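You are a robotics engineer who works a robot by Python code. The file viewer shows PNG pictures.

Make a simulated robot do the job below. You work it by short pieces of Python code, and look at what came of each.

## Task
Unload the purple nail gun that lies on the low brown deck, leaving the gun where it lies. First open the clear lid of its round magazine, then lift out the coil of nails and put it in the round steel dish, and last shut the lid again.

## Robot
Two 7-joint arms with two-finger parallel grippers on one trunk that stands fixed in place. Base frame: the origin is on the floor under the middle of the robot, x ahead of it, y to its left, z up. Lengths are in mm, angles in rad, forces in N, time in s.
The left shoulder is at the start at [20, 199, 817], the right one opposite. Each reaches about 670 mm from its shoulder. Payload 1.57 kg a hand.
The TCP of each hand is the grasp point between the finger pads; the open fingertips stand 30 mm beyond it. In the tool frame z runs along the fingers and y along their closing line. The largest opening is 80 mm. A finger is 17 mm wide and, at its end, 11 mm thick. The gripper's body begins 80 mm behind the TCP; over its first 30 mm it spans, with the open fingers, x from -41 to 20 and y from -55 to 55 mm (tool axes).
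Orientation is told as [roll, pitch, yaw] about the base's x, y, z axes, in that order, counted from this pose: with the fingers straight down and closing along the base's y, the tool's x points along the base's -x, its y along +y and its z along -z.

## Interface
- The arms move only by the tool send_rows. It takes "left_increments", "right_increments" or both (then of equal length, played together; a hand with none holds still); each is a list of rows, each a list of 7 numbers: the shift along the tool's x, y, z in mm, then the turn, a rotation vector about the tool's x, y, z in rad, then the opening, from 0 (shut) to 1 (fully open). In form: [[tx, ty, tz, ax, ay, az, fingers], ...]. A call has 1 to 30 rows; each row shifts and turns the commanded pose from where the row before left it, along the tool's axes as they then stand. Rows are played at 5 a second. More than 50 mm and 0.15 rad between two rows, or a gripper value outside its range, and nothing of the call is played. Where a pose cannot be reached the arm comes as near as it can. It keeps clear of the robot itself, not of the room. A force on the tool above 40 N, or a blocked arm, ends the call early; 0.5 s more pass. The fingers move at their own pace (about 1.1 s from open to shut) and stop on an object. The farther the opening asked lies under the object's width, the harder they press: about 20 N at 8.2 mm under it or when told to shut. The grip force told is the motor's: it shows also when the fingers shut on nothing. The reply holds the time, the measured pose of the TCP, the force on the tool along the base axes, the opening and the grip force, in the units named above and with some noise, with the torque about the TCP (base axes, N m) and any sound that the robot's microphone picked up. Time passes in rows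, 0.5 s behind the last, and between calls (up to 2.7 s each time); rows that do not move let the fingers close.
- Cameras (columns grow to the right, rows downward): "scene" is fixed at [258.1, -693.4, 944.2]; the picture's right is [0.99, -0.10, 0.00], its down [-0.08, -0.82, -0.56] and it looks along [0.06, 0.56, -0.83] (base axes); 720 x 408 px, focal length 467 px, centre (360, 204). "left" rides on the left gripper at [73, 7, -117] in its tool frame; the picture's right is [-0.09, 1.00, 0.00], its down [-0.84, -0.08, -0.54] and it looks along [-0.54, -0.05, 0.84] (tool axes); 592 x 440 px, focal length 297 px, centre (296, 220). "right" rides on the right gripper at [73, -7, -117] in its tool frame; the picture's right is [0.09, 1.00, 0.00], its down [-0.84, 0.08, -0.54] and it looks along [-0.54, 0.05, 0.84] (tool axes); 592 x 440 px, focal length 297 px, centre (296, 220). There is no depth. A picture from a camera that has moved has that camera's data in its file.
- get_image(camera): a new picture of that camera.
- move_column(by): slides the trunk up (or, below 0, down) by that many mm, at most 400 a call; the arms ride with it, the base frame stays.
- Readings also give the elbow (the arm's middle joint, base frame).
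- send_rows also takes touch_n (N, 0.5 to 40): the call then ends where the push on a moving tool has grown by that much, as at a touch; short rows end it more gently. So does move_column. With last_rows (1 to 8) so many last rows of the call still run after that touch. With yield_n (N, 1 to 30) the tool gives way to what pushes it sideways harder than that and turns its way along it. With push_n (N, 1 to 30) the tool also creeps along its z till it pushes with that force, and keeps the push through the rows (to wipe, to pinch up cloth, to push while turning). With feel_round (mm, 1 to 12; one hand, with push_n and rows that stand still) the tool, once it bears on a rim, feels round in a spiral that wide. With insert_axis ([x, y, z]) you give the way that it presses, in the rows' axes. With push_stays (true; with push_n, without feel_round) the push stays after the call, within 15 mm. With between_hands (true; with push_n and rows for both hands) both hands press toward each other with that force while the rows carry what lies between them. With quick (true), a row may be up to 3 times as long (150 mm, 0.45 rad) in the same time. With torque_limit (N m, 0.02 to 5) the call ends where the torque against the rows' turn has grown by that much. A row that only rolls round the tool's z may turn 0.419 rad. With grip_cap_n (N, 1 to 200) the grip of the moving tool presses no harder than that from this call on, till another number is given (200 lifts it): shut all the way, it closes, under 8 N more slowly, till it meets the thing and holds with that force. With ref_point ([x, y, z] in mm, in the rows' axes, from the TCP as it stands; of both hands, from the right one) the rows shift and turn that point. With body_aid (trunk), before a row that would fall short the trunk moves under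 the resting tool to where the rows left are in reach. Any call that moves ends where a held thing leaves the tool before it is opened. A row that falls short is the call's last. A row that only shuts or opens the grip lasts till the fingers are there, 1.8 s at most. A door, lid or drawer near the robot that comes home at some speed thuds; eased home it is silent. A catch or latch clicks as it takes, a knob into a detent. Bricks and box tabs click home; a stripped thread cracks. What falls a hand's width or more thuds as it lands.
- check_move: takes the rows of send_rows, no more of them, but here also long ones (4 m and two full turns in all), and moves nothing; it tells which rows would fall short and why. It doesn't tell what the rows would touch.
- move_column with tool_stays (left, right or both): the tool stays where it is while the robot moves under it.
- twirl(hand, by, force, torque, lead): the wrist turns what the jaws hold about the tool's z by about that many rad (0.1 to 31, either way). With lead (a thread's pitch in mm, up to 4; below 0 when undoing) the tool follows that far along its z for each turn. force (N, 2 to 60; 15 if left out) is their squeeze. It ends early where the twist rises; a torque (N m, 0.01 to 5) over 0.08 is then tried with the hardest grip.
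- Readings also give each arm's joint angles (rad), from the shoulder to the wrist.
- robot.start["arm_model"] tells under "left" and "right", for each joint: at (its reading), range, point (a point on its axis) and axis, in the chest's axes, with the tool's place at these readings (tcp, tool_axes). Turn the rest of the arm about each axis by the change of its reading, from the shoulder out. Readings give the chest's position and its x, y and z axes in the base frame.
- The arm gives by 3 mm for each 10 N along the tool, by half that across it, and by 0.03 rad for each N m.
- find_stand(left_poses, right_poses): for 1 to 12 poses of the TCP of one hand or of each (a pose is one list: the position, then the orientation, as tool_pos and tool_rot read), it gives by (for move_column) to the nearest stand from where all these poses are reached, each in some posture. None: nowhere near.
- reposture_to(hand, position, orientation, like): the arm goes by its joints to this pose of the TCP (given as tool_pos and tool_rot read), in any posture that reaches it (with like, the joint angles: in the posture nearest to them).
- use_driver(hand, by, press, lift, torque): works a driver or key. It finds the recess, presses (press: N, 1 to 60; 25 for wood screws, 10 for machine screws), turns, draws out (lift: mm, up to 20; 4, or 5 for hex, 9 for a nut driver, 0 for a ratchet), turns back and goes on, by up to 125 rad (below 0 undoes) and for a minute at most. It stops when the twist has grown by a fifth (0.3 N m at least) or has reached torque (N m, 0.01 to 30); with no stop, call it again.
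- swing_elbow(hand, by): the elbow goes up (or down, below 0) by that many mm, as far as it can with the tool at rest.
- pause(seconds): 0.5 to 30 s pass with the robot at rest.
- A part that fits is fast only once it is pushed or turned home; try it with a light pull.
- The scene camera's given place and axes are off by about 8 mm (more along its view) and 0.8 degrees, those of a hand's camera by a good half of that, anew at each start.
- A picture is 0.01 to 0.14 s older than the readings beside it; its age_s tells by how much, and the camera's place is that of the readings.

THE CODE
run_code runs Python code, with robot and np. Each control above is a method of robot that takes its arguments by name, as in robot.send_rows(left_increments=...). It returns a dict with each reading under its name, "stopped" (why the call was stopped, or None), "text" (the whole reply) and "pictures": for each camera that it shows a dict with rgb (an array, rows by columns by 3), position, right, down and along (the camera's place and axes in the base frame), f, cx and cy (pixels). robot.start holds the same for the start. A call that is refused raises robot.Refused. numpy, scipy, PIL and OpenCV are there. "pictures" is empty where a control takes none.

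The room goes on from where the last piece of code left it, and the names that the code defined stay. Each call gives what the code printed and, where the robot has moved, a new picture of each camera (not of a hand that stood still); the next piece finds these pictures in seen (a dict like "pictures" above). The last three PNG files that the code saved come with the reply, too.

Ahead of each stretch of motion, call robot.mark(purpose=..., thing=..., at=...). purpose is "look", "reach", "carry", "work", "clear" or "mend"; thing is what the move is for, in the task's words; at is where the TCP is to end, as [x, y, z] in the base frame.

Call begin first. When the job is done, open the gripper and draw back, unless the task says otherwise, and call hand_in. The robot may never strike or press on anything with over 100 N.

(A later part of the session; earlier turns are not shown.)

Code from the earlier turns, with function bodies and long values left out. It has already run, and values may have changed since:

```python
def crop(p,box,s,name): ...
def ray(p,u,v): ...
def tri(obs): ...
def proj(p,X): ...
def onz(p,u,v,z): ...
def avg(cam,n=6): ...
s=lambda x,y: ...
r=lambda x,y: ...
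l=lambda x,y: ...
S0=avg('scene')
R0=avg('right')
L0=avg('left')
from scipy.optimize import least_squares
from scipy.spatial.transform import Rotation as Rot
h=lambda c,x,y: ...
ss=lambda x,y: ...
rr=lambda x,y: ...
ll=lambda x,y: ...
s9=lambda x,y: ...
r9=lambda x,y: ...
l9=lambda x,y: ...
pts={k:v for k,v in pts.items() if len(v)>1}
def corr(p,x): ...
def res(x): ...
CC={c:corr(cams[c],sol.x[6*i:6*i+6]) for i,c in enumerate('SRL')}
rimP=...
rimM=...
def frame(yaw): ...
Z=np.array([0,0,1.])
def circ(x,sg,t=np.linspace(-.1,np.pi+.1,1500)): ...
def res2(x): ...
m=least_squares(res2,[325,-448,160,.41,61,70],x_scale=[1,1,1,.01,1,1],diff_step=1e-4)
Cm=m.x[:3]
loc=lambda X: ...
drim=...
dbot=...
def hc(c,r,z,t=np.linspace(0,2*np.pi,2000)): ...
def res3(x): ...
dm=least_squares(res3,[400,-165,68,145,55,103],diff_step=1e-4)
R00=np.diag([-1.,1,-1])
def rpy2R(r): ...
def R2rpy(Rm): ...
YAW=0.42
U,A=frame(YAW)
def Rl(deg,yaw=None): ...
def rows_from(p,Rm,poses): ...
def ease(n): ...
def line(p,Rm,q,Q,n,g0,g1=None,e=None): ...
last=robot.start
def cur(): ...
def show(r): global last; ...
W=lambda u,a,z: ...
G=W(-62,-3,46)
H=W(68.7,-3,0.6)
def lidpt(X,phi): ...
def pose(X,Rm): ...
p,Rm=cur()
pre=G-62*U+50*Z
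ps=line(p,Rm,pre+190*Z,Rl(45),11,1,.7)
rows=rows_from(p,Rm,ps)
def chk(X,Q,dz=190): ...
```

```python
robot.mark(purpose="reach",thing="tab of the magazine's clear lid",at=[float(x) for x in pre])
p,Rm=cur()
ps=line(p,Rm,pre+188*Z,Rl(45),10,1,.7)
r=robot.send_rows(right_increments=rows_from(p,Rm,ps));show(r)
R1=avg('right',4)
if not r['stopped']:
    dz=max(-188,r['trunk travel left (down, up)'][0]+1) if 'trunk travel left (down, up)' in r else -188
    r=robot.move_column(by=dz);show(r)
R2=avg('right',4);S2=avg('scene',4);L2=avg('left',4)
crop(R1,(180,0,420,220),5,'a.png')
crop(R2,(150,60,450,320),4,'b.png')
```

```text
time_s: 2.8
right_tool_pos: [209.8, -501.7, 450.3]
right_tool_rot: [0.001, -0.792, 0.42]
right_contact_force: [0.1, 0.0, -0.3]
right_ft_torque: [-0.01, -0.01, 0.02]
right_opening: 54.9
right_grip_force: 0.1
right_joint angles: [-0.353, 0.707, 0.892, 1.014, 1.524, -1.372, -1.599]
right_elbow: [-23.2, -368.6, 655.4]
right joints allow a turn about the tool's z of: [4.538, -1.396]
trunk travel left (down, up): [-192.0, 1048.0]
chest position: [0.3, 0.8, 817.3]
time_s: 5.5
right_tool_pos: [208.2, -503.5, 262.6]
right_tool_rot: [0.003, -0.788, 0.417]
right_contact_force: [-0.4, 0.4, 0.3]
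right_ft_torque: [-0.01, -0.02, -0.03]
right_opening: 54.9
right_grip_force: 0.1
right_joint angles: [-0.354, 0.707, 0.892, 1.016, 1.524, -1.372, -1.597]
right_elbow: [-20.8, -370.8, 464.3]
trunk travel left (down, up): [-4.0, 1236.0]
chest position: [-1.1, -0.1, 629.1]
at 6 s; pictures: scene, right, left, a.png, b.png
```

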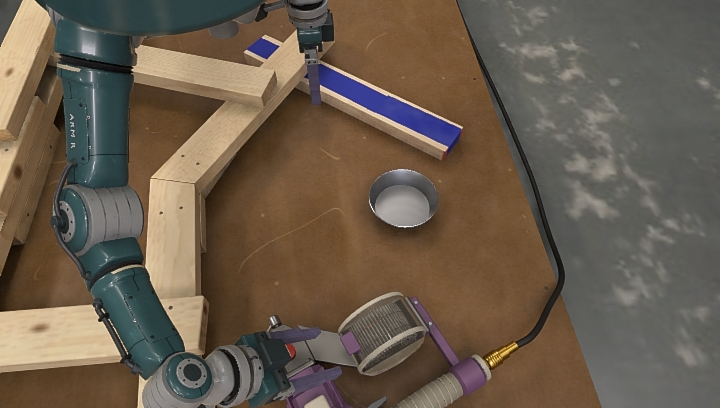

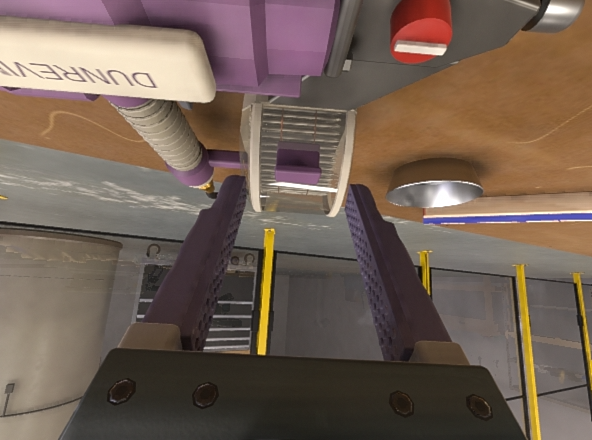

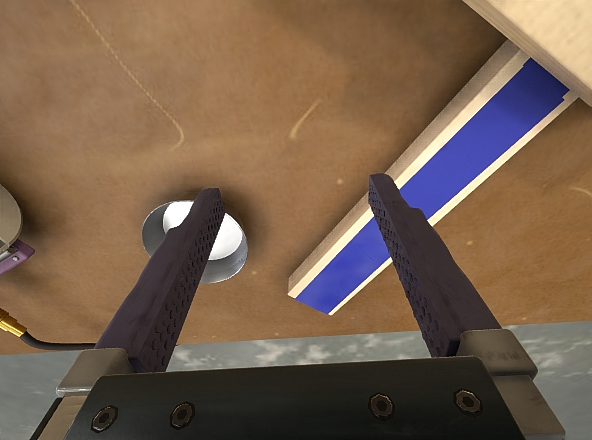

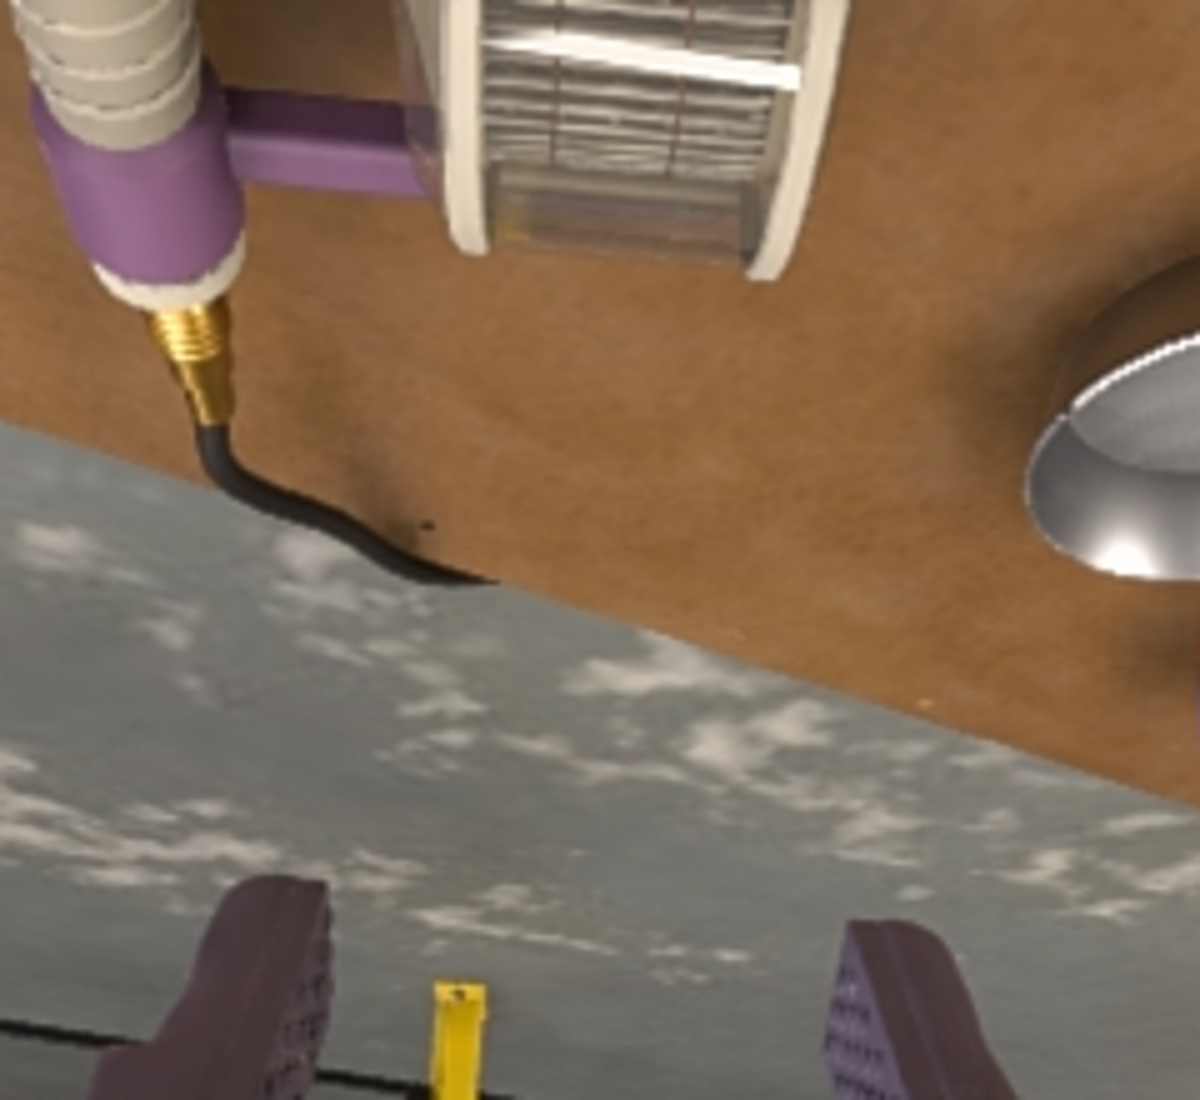

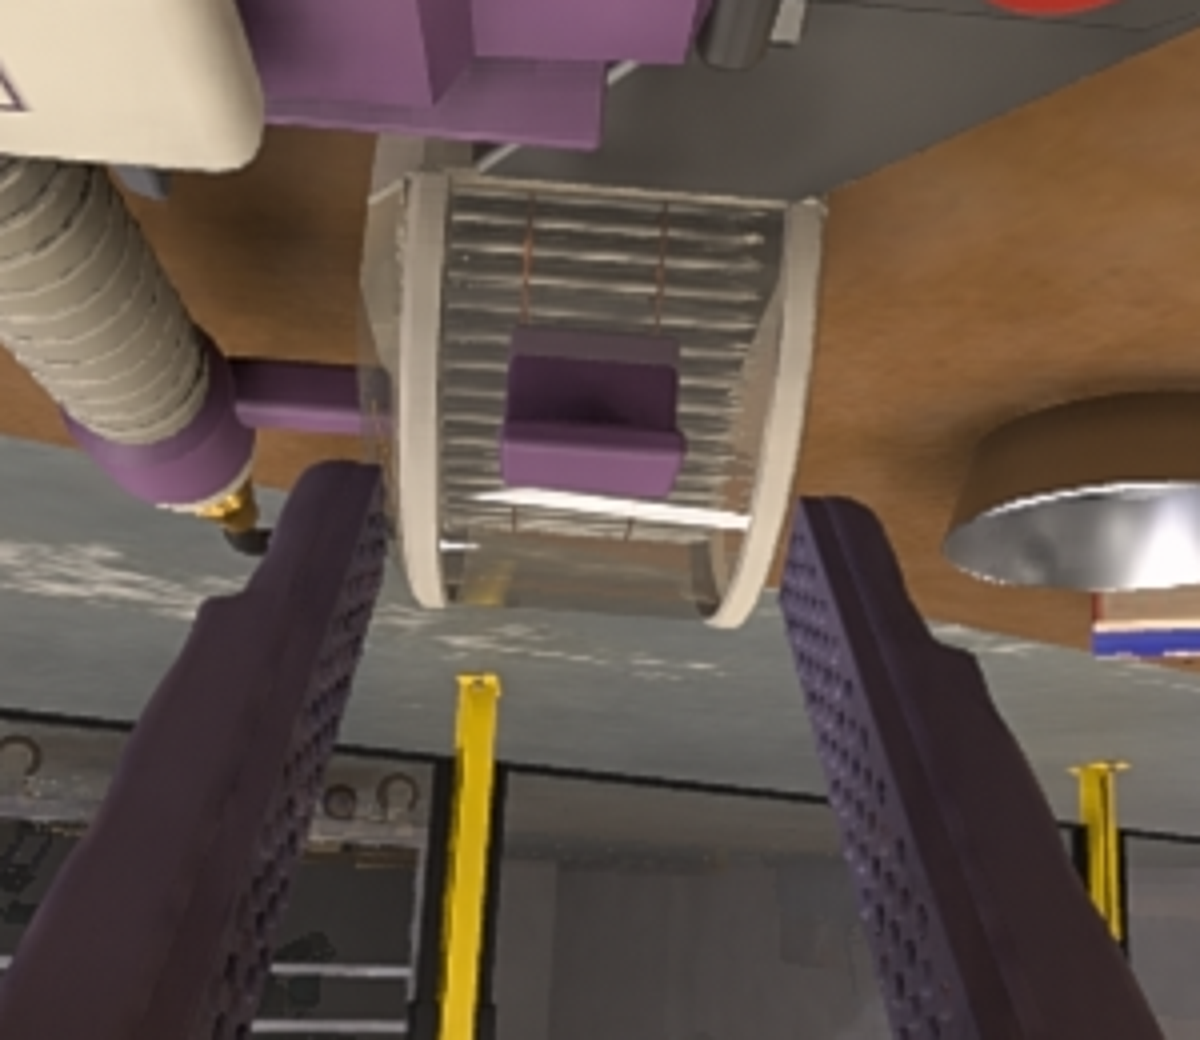

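```python
crop(R2,(235,90,365,225),8,'a.png')
crop(R2,(0,0,592,240),2,'b.png')
crop(S2,(260,290,420,408),8,'c.png')
```

```text
at 6 s; pictures: a.png, b.png, c.png
```

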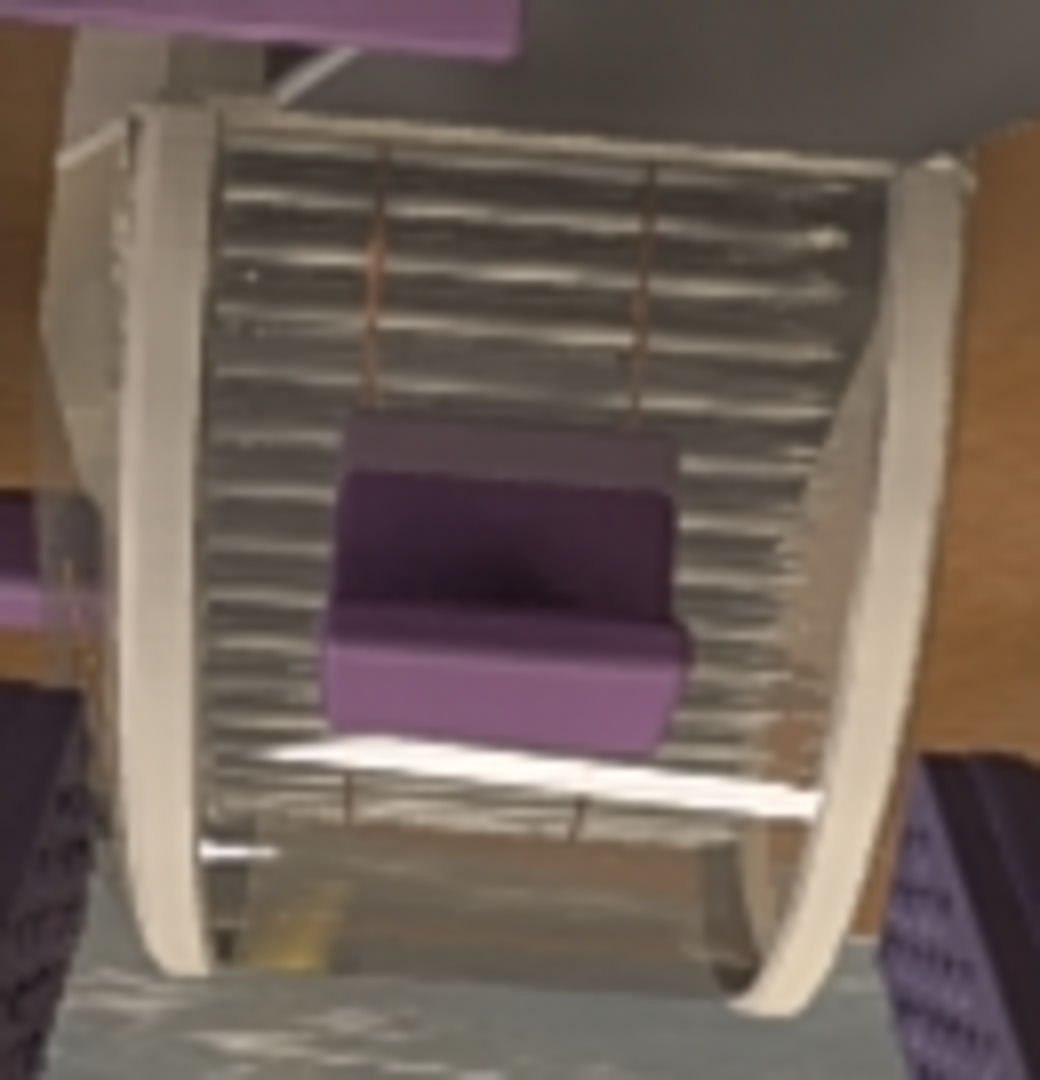

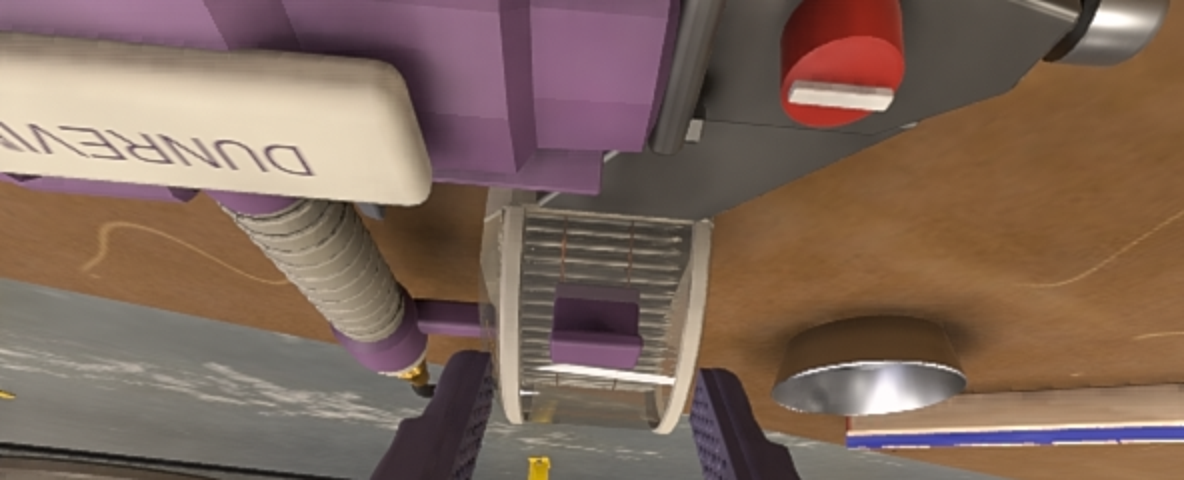

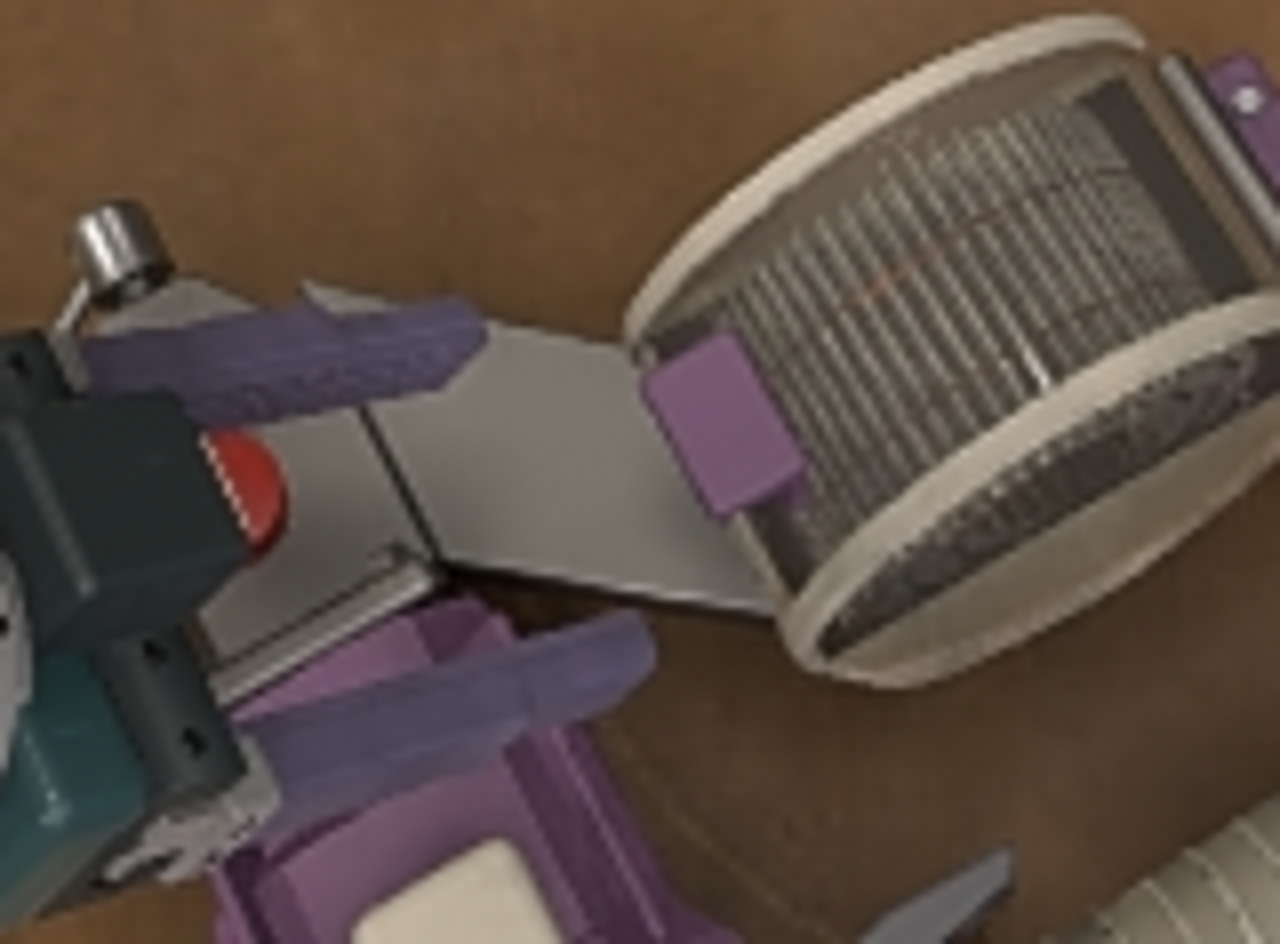

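```python
views={'S':(S0,0),'R':(R0,1),'L':(L0,2),'R1':(R1,1),'R2':(R2,1),'L2':(L2,2)}
def corrc(p,x):
    B=np.stack([p['right'],p['down'],p['along']],1);B2=B@Rot.from_rotvec(x[3:6]).as_matrix()
    q=dict(p);q['position']=np.array(p['position'])+B@x[:3];q['right'],q['down'],q['along']=B2.T;return q
q8=lambda x,y:('R2',235+x/8,90+y/8); q1=lambda x,y:('R1',180+x/5,y/5); s8=lambda x,y:('S',260+x/8,290+y/8)
pts2={k:list(v) for k,v in pts.items() if k not in('stud','blk1','d_scr1','brass')}
pts2['tabA'].append(q8(692,666));pts2['tabD'].append(q8(321,641));pts2['tabB'].append(q8(660,757));pts2['tabC'].append(q8(328,733))
pts2['d_spot4'].append(q1(925,703))
pts2['d_nail']=[h('S',1093,576),q1(428,525),h('R',649,668)]
pts2['d_spot3']=[h('L',655,274),('L2',339,182)]
pts2['platecorner'].append(h('R2',918,124))
rimP2=rimP+[q8(927,200),q8(918,400),q8(895,600),q8(862,780),q8(815,930),q8(775,1005),q1(828,30),q1(805,150),q1(768,268)]
rimM2=rimM+[q8(178,130),q8(162,350),q8(155,600),q8(160,820),q8(180,960),q1(463,30),q1(461,150),q1(470,243)]
drim2=drim+[h('R2',772,394),h('R2',967,383),h('R2',868,414),h('R2',868,363),q1(1026,490),q1(1150,579),q1(1130,370),('L2',142,232),('L2',247.5,245),('L2',215,282.5),('L2',165,202.5)]
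names=list(pts2)
X0=np.array([tri([(views[c][0],u,v) for c,u,v in pts2[k]])[0] for k in names])
T0=(np.array(robot.start['right_tool_pos']),rpy2R(robot.start['right_tool_rot']));T2=cur()
def cdist(C,uv):
    i=np.linalg.norm(C-uv,axis=1).argmin();i=min(max(i,1),len(C)-2);t=C[i+1]-C[i-1];t/=np.linalg.norm(t);d=uv-C[i];return t[0]*d[1]-t[1]*d[0]
def resb(x):
    cc={c:corrc(p,x[6*i:6*i+6]) for c,(p,i) in views.items()}
    mg=x[19:25];ds=x[25:29];xf=x[29];X=x[30:].reshape(-1,3);out=[]
    for T,c,o,obs in((T0,'R',39.9,[(222,175),(373,186)]),(T2,'R2',27.45,[(244.5,176.25),(350.75,184.25)])):
        for sg,uv in zip((-1,1),obs): out+=list((proj(cc[c],T[0]+T[1]@[xf,sg*o,30])-uv)/1.0)
    out+=list((proj(cc['S'],T2[0]+T2[1]@[0,27.45,30])-s8(461,364)[1:])/.7);out.append((xf-7.5)/1)
    for k,Xi in zip(names,X):
        for c,u,v in pts2[k]: out+=list((proj(cc[c],Xi)-[u,v])/0.6)
        if k.startswith('d_'): out.append((Xi[2]-x[18])/0.5)
    for sg,pp in((1,rimP2),(-1,rimM2)):
        C=circ(mg,sg);pr={c:proj(cc[c],C) for c in cc}
        out+=[cdist(pr[c],np.array([u,v]))/.8 for c,u,v in pp]
    C=hc(ds,ds[2],ds[3]);pr={c:proj(cc[c],C) for c in cc}
    out+=[cdist(pr[c],np.array([u,v]))/.8 for c,u,v in drim2]
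    for i,(a,b) in enumerate([(6,.009),(3,.005),(3,.005)]):
        out+=list(x[6*i:6*i+3]/a)+list(x[6*i+3:6*i+6]/b)
    return np.array(out)
sb=least_squares(resb,np.r_[np.zeros(18),100,m.x,dm.x[:4],7.5,X0.ravel()],loss='soft_l1',x_scale='jac',max_nfev=60)
np.set_printoptions(suppress=True,linewidth=150)
print(sb.cost,sb.x[:18].reshape(3,6).round(4),sb.x[18:30].round(3),sb.fun[:11].round(1))
KS,KR,KL=sb.x[:18].reshape(3,6)
CC={c:corrc(p,sb.x[6*i:6*i+6]) for c,(p,i) in views.items()}
Cm=sb.x[19:22].copy();YAW=sb.x[22];U,A=frame(YAW)
PX=dict(zip(names,sb.x[30:].reshape(-1,3)))
for k in ['tabA','tabB','tabC','tabD','h1','h2','screw1','screw2','red','platecorner']:print(k,PX[k].round(1),loc(PX[k]))
print('tcp',loc(T2[0]))
def ona(p,u,v,a):
    o,d=ray(p,u,v);return loc(o+d*(a-(o-Cm)@A)/(d@A))
print('stem base',ona(CC['S'],*s8(803,508)[1:],-17),ona(CC['S'],*s8(765,505)[1:],-17))
def onu(p,u,v,uu):
    o,d=ray(p,u,v);return loc(o+d*(uu-(o-Cm)@U)/(d@U))
for uu in(-52,-55,-58):print(uu,onu(CC['R2'],*q8(510,480)[1:],uu),onu(CC['R2'],*q8(510,420)[1:],uu))
print('ledge under',onu(CC['R2'],*q8(505,612)[1:],-70))
print('nail tip',onu(CC['R2'],*q8(845,295)[1:],-50),'wires',onu(CC['R2'],*q8(375,270)[1:],-50),onu(CC['R2'],*q8(642,285)[1:],-50))
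```

```text
161.10093641833646 [[-2.3531  1.6845  3.5255 -0.0163  0.0024  0.001 ]
 [ 1.2753 -3.5356 -2.7517 -0.0038 -0.0104  0.0079]
 [ 0.6222 -0.4466 -0.6274 -0.0018 -0.0033  0.0036]] [ 100.329  318.841 -449.731  165.932    0.422   62.937   68.677  401.935 -165.36    71.542  140.464    7.12 ] [ 2.2  0.4 -1.3  0.2  2.2 -0.7 -3.1 -0.9  0.6  1.9 -0.4]
tabA [ 249.1 -466.4  217.7] [-70.4  13.3  51.8]
tabB [ 266.9 -458.8  219.5] [-51.2  13.   53.6]
tabC [ 279.2 -486.6  219.5] [-51.3 -17.4  53.6]
tabD [ 261.7 -494.9  218. ] [-70.7 -17.8  52. ]
h1 [ 369.5 -393.2  167. ] [69.3 30.8  1.1]
h2 [ 396.  -455.3  167. ] [ 68.  -36.7   1.1]
screw1 [ 385.8 -400.9  160. ] [81.  17.1 -5.9]
screw2 [ 403.8 -441.   160.2] [ 81.1 -26.8  -5.8]
red [ 163.6 -470.   181.8] [-149.9   45.2   15.8]
platecorner [ 178.6 -420.5  161.7] [-116.    84.2   -4.3]
tcp [-123.    -3.7   96.7]
stem base [-51.3 -17.   21.9] [-59.9 -17.   39.6]
-52 [-52.   -2.4  27.6] [-52.   -2.7  21.6]
-55 [-55.   -2.5  29. ] [-55.   -2.8  23. ]
-58 [-58.   -2.6  30.4] [-58.   -2.9  24.5]
ledge under [-70.   -2.6  48.1]
nail tip [-50.   29.1   4.7] wires [-50.  -16.6   6.1] [-50.    9.3   5.4]
at 6 s; pictures: none, as the robot has not moved
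```

```python
for k in names:
    e=[np.linalg.norm(proj(CC[c],PX[k])-[u,v]).round(1) for c,u,v in pts2[k]]
    if max(e)>1.5:print(k,e)
Cm=Cm+np.array([.5,.3,0])
G=W(-60.5,-2.3,47);H=W(68.7,-2.3,1.0)
TIP=22.5
Q=Rl(45);T=G-TIP*Q[:,2]
robot.mark(purpose="reach",thing="tab of the magazine's clear lid",at=[float(x) for x in T])
p,Rm=cur()
r=robot.send_rows(right_increments=rows_from(p,Rm,line(p,Rm,T,Q,7,.69,.56)));show(r)
print(T)
R3=corrc(avg('right',4),KR);S3=corrc(avg('scene',4),KS)
crop(R3,(200,70,400,270),5,'a.png');crop(S3,(290,290,430,408),8,'b.png')
```

```text
d_spot4 [np.float64(0.6), np.float64(0.7), np.float64(54.0)]
tabD [np.float64(0.3), np.float64(1.6), np.float64(0.3)]
time_s: 7.4
right_tool_pos: [250.9, -481.1, 229.6]
right_tool_rot: [-0.009, -0.788, 0.429]
right_contact_force: [-0.4, -0.2, -0.9]
right_ft_torque: [-0.02, 0.0, 0.01]
right_opening: 44.0
right_grip_force: 0.1
right_joint angles: [-0.178, 0.67, 0.735, 0.923, 1.445, -1.26, -1.62]
right_elbow: [9.0, -363.4, 452.6]
right joints allow a turn about the tool's z of: [4.712, -1.396]
trunk travel left (down, up): [-4.0, 1236.0]
chest position: [-1.1, 0.0, 629.1]
[ 250.58570831 -482.84555341  228.84176419]
at 7 s; pictures: scene, right, a.png, b.png
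```

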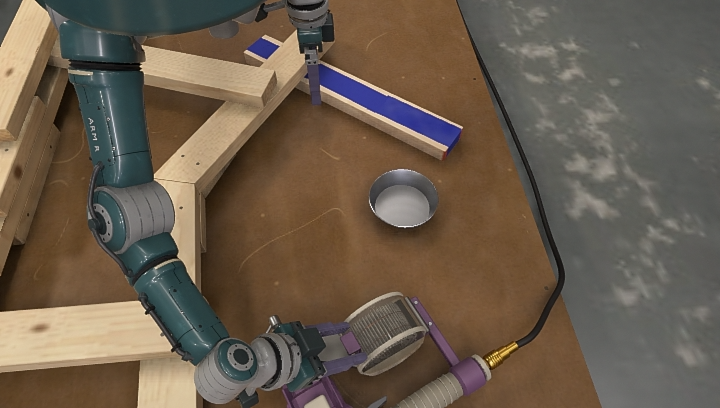

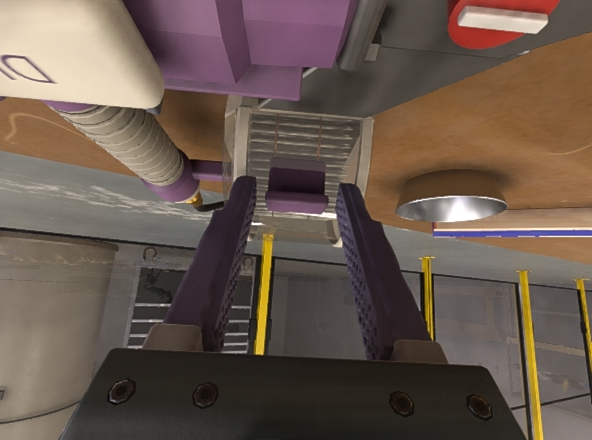

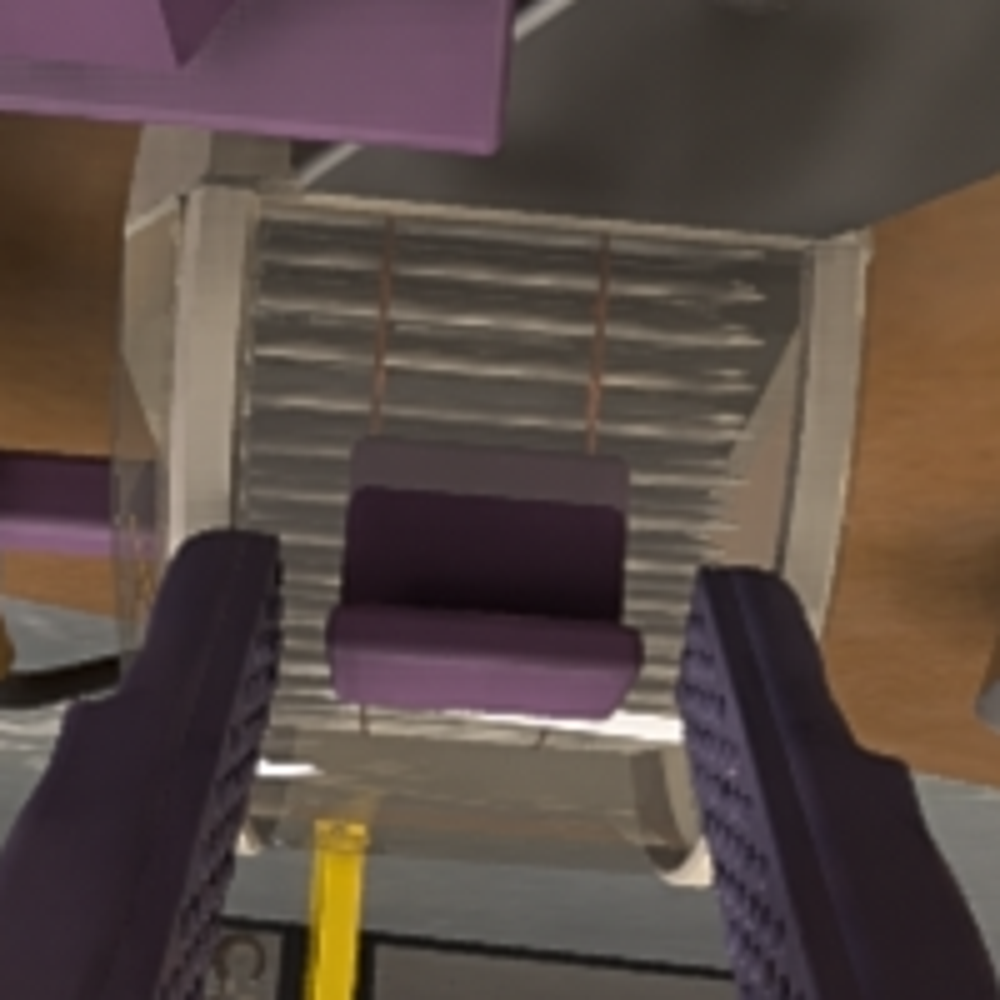

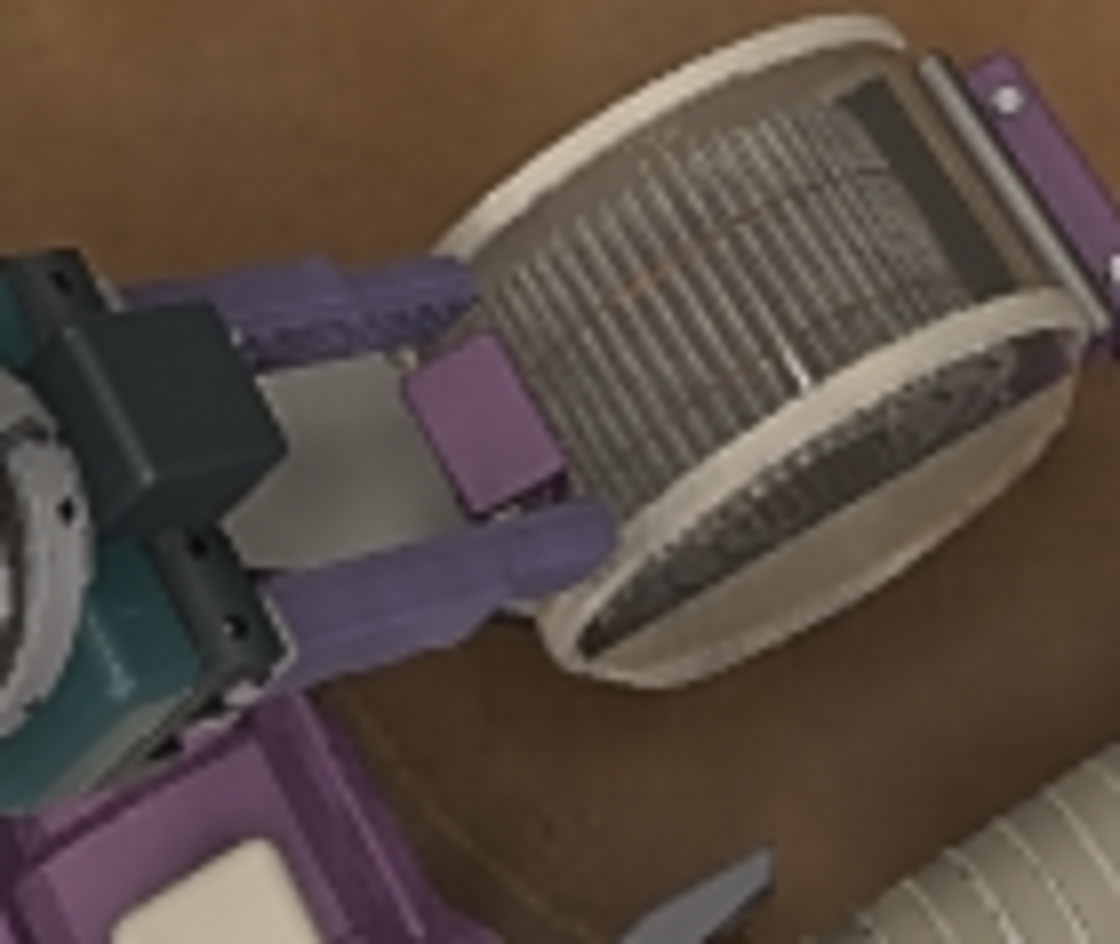

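```python
R3r=avg('right',8);views['R3']=(R3r,1)
q3=lambda x,y:('R3',200+x/5,70+y/5)
pts2['d_spot4']=pts2['d_spot4'][:2]
pts2['tabA'].append(q3(643,668));pts2['tabD'].append(q3(326,646));pts2['tabB'].append(q3(614,720));pts2['tabC'].append(q3(336,700))
rimP2+=[q3(838,280),q3(830,420),q3(815,540),q3(690,875)];rimM2+=[q3(220,220),q3(207,360),q3(200,490)]
sb=least_squares(resb,sb.x,loss='soft_l1',x_scale='jac',max_nfev=100)
print(sb.cost,sb.x[:18].reshape(3,6).round(4),sb.x[18:30].round(3),sb.fun[:11].round(1))
KS,KR,KL=sb.x[:18].reshape(3,6)
CC={c:corrc(p,sb.x[6*i:6*i+6]) for c,(p,i) in views.items()}
Cm=sb.x[19:22].copy();YAW=sb.x[22];U,A=frame(YAW)
PX=dict(zip(names,sb.x[30:].reshape(-1,3)))
for k in ['tabA','tabB','tabC','tabD','h1','h2']:print(k,PX[k].round(1),loc(PX[k]),[float(np.linalg.norm(proj(CC[c],PX[k])-[u,v]).round(1)) for c,u,v in pts2[k]])
p,Rm=cur();print('grip point',loc(p+TIP*Rm[:,2]),'tip',loc(p+30*Rm[:,2]))
print((proj(CC['S'],p+Rm@[-7,22,30])-[290,290])*8,(proj(CC['S'],p+Rm@[7,22,30])-[290,290])*8)
print((proj(CC['R3'],p+Rm@[7,-22,30])-[200,70])*5,(proj(CC['R3'],p+Rm@[7,22,30])-[200,70])*5)
print(robot.get_image(camera='scene').keys())
```

```text
42.52248855592639 [[-1.9078  2.4839  4.3431 -0.0147  0.0016 -0.001 ]
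 [ 0.8572 -3.8541 -1.6099 -0.0049 -0.0075  0.0076]
 [ 0.9144 -0.4534 -0.5848 -0.0009 -0.0016  0.0023]] [ 100.224  319.308 -448.908  165.157    0.421   63.102   68.797  401.848 -164.214   71.529  140.438    7.102] [ 1.6  0.3 -0.9  0.3  1.8 -0.7 -2.9 -0.8  0.2  2.3 -0.4]
tabA [ 249.3 -465.8  217.7] [-70.8  13.2  52.6] [0.5, 0.3, 0.5, 0.4]
tabB [ 267.3 -457.9  218.8] [-51.2  13.1  53.7] [0.4, 0.5, 0.7, 0.8]
tabC [ 279.7 -486.   218.9] [-51.3 -17.6  53.8] [0.1, 0.7, 0.7, 0.3]
tabD [ 262.1 -494.3  218. ] [-70.8 -18.   52.8] [0.4, 1.9, 0.5, 0.2]
h1 [ 369.8 -392.1  166.5] [69.3 31.2  1.4] [0.1, 0.1]
h2 [ 396.4 -454.1  166.5] [ 68.2 -36.3   1.3] [0.0, 0.0]
grip point [-59.6  -1.5  48.6] tip [-54.3  -1.5  43.3]
[476.96537954 299.78481513] [434.76262347 340.64597939]
[290.20771282 541.92276944] [695.1497773  572.38141217]
dict_keys(['stopped', 'text', 'taken', 'pictures'])
at 7 s; pictures: none, as the robot has not moved
```

```python
H=W(68.8,-2.3,1.3)
p,Rm=cur()
robot.mark(purpose="reach",thing="tab of the magazine's clear lid",at=[float(x) for x in p-0.8*A])
r=robot.send_rows(right_increments=[[0,-0.8,0,0,0,0,.42],[0,0,0,0,0,0,0]],grip_cap_n=14);show(r)
p,Rm=cur();G0=p+TIP*Rm[:,2];print(loc(G0))
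def lean(phi): return 25+20*np.exp(-max(phi,0)/22)
def lidpose(phi,g=0):
    Q=Rl(lean(phi));return (lidpt(G0,phi)-TIP*Q[:,2],Q,g)
if 25<r['right_opening']<33:
    robot.mark(purpose="work",thing="clear lid of the magazine",at=[float(x) for x in lidpose(105)[0]])
    ps=[lidpose(f) for f in (1,2.5,4,6,8,10,12,14,16)]
    r=robot.send_rows(right_increments=rows_from(p,Rm,ps),touch_n=14);show(r)
    p,Rm=cur();print(loc(p+TIP*Rm[:,2]),ps[-1][0])
    Ra=corrc(avg('right',4),KR);Sa=corrc(avg('scene',4),KS)
    crop(Ra,(170,20,430,280),4,'a.png');crop(Sa,(290,270,450,408),7,'b.png')
```

```text
time_s: 9.9
right_tool_pos: [251.7, -480.9, 228.7]
right_tool_rot: [-0.006, -0.786, 0.427]
right_contact_force: [0.7, 2.3, 0.3]
right_ft_torque: [0.0, 0.06, 0.01]
right_opening: 31.8
right_grip_force: 12.3
right_joint angles: [-0.164, 0.679, 0.731, 0.899, 1.447, -1.262, -1.63]
right_elbow: [9.1, -362.9, 451.8]
right joints allow a turn about the tool's z of: [4.712, -1.396]
trunk travel left (down, up): [-4.0, 1236.0]
chest position: [-0.1, 0.8, 627.3]
[-58.9  -1.6  47.6]
time_s: 12.1
right_tool_pos: [271.0, -473.0, 265.9]
right_tool_rot: [0.005, -0.6, 0.416]
right_contact_force: [1.3, 1.7, -4.0]
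right_ft_torque: [-0.13, 0.1, -0.02]
right_opening: 32.1
right_grip_force: 12.3
right_joint angles: [-0.234, 0.738, 0.641, 1.264, 1.276, -1.292, -1.178]
right_elbow: [2.3, -372.1, 462.1]
right joints allow a turn about the tool's z of: [5.411, -1.745]
trunk travel left (down, up): [-4.0, 1236.0]
chest position: [0.0, 0.7, 627.3]
[-41.2  -2.2  82.2] [ 270.7369558  -472.41650265  264.69872882]
at 12 s; pictures: scene, right, a.png, b.png
```

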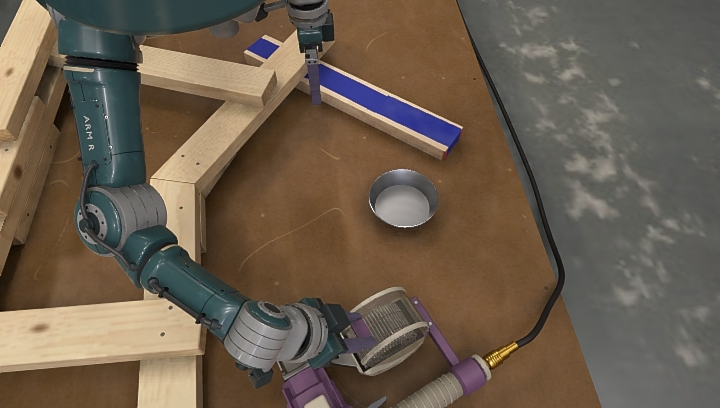

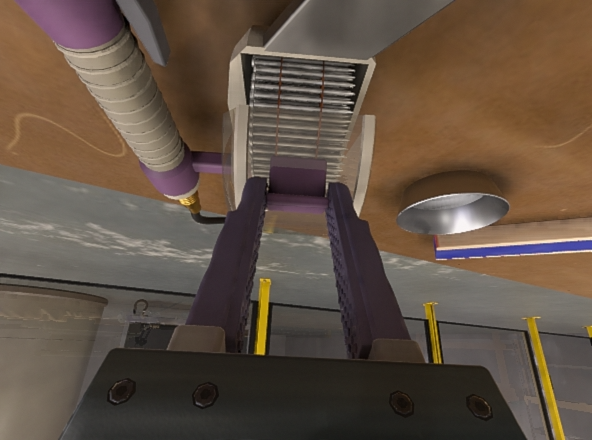

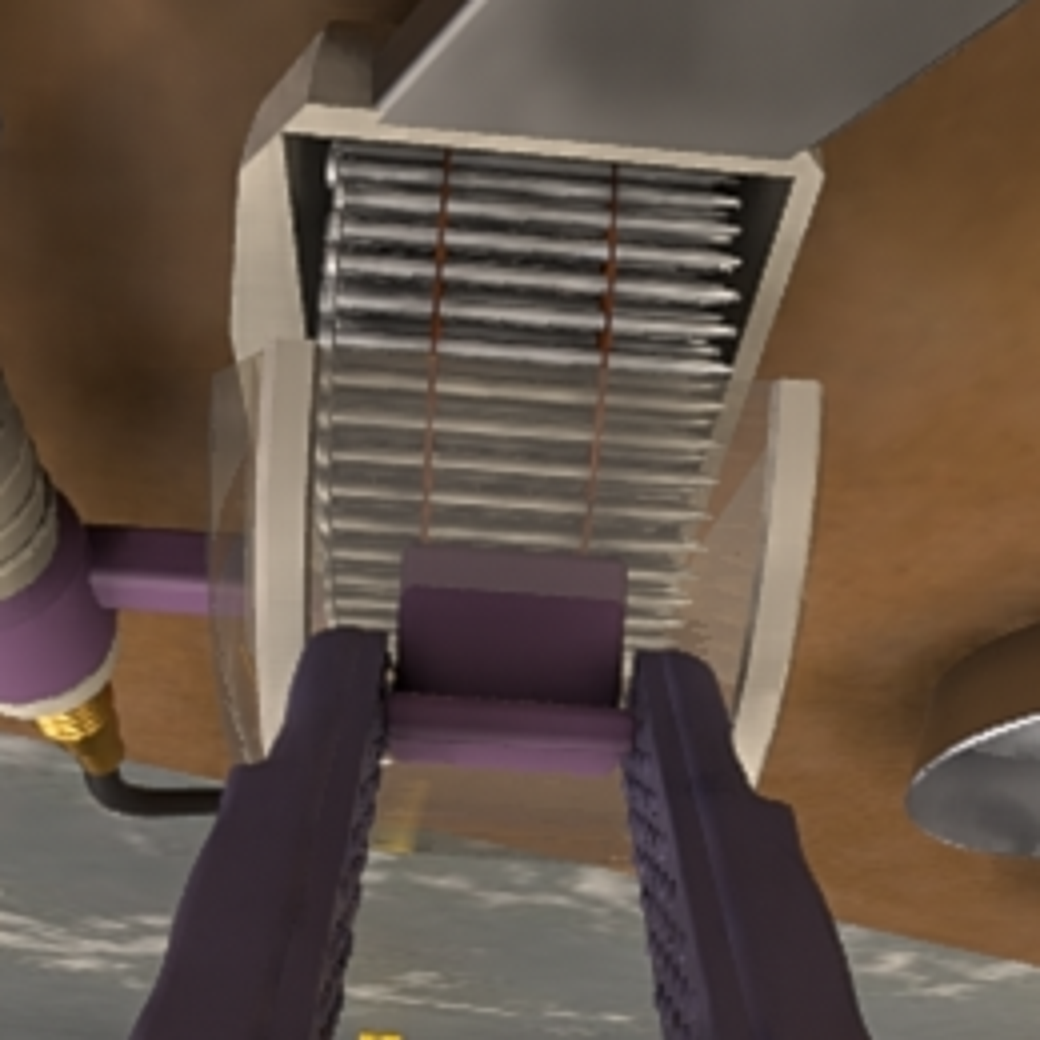

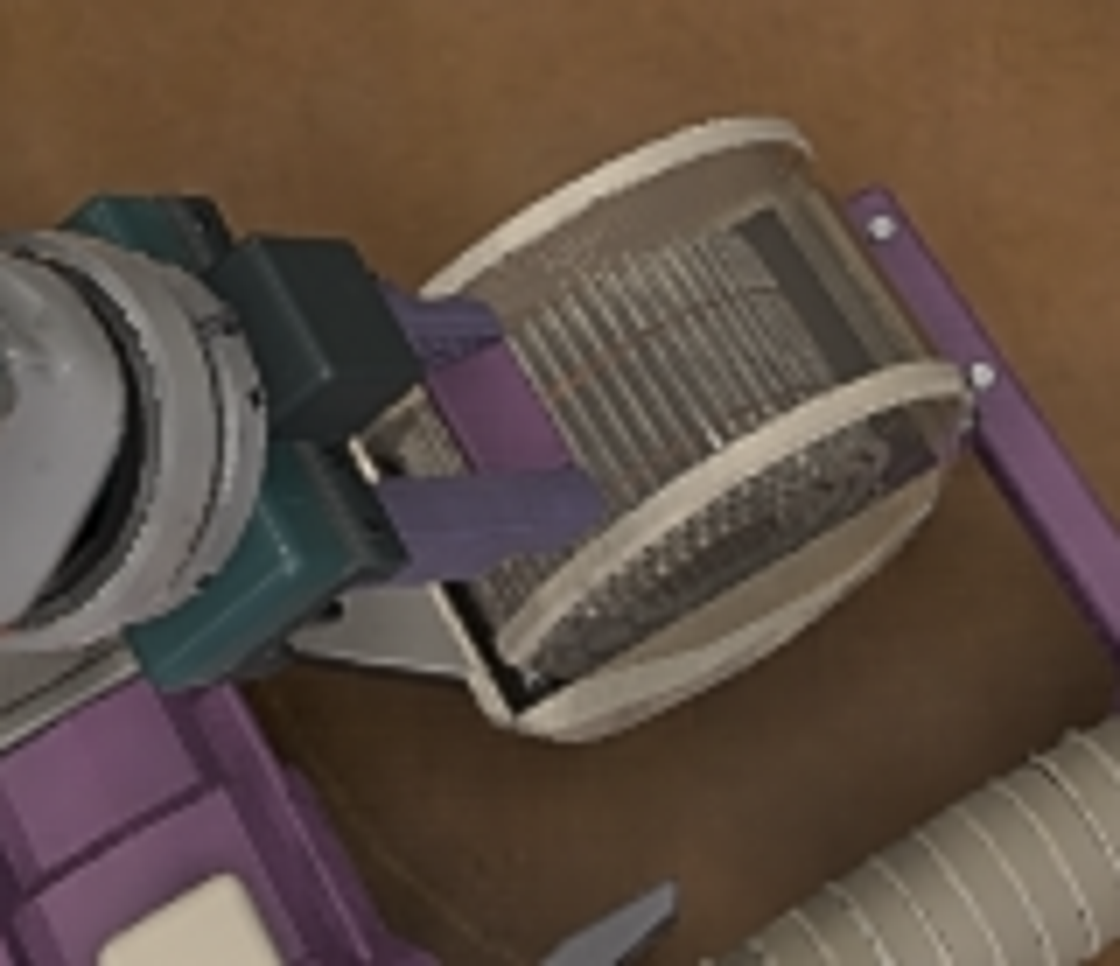

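```python
def phi_now():
    p,Rm=cur();g=p+TIP*Rm[:,2]-H;g0=G0-H
    return np.degrees(np.arctan2(g[2],-g@U)-np.arctan2(g0[2],-g0@U))
def lidforce():
    p,Rm=cur();g=p+TIP*Rm[:,2]-H;g-=A*(g@A);er=g/np.linalg.norm(g);et=np.cross(A,er);F=np.array(last['right_contact_force'])
    M=np.array(last['right_ft_torque'])+np.cross((p-H)/1000,F)
    print('phi %.1f r %.1f F radial %.1f tang %.1f axial %.1f hinge torque %.2f'%(phi_now(),np.linalg.norm(g),F@er,F@et,F@A,M@A))
lidforce()
p,Rm=cur();f0=phi_now()
print(robot.check_move(right_increments=rows_from(p,Rm,[lidpose(f) for f in np.arange(20,121,5)]))['text'])
ps=[lidpose(f0+(80-f0)*s) for s in ease(16)]
r=robot.send_rows(right_increments=rows_from(p,Rm,ps));show(r);lidforce()
Rb=corrc(avg('right',4),KR);Sb=corrc(avg('scene',4),KS)
crop(Rb,(170,0,430,260),4,'a.png');crop(Sb,(320,250,500,408),6,'b.png')
```

```text
phi 16.4 r 136.6 F radial -3.9 tang -2.1 axial 1.0 hinge torque -0.16
every row is in reach
time_s: 15.7
right_tool_pos: [394.4, -418.1, 321.8]
right_tool_rot: [0.001, -0.443, 0.422]
right_contact_force: [-1.6, 2.0, 2.3]
right_ft_torque: [-0.04, 0.14, 0.01]
right_opening: 31.8
right_grip_force: 11.6
right_joint angles: [0.394, 0.813, 0.07, 1.227, 1.004, -1.426, -0.714]
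right_elbow: [107.6, -374.4, 490.5]
right joints allow a turn about the tool's z of: [4.887, -2.269]
trunk travel left (down, up): [-4.0, 1236.0]
chest position: [-0.1, -0.5, 628.2]
phi 79.3 r 136.8 F radial 2.2 tang -1.0 axial 2.5 hinge torque 0.02
at 16 s; pictures: scene, right, a.png, b.png
```

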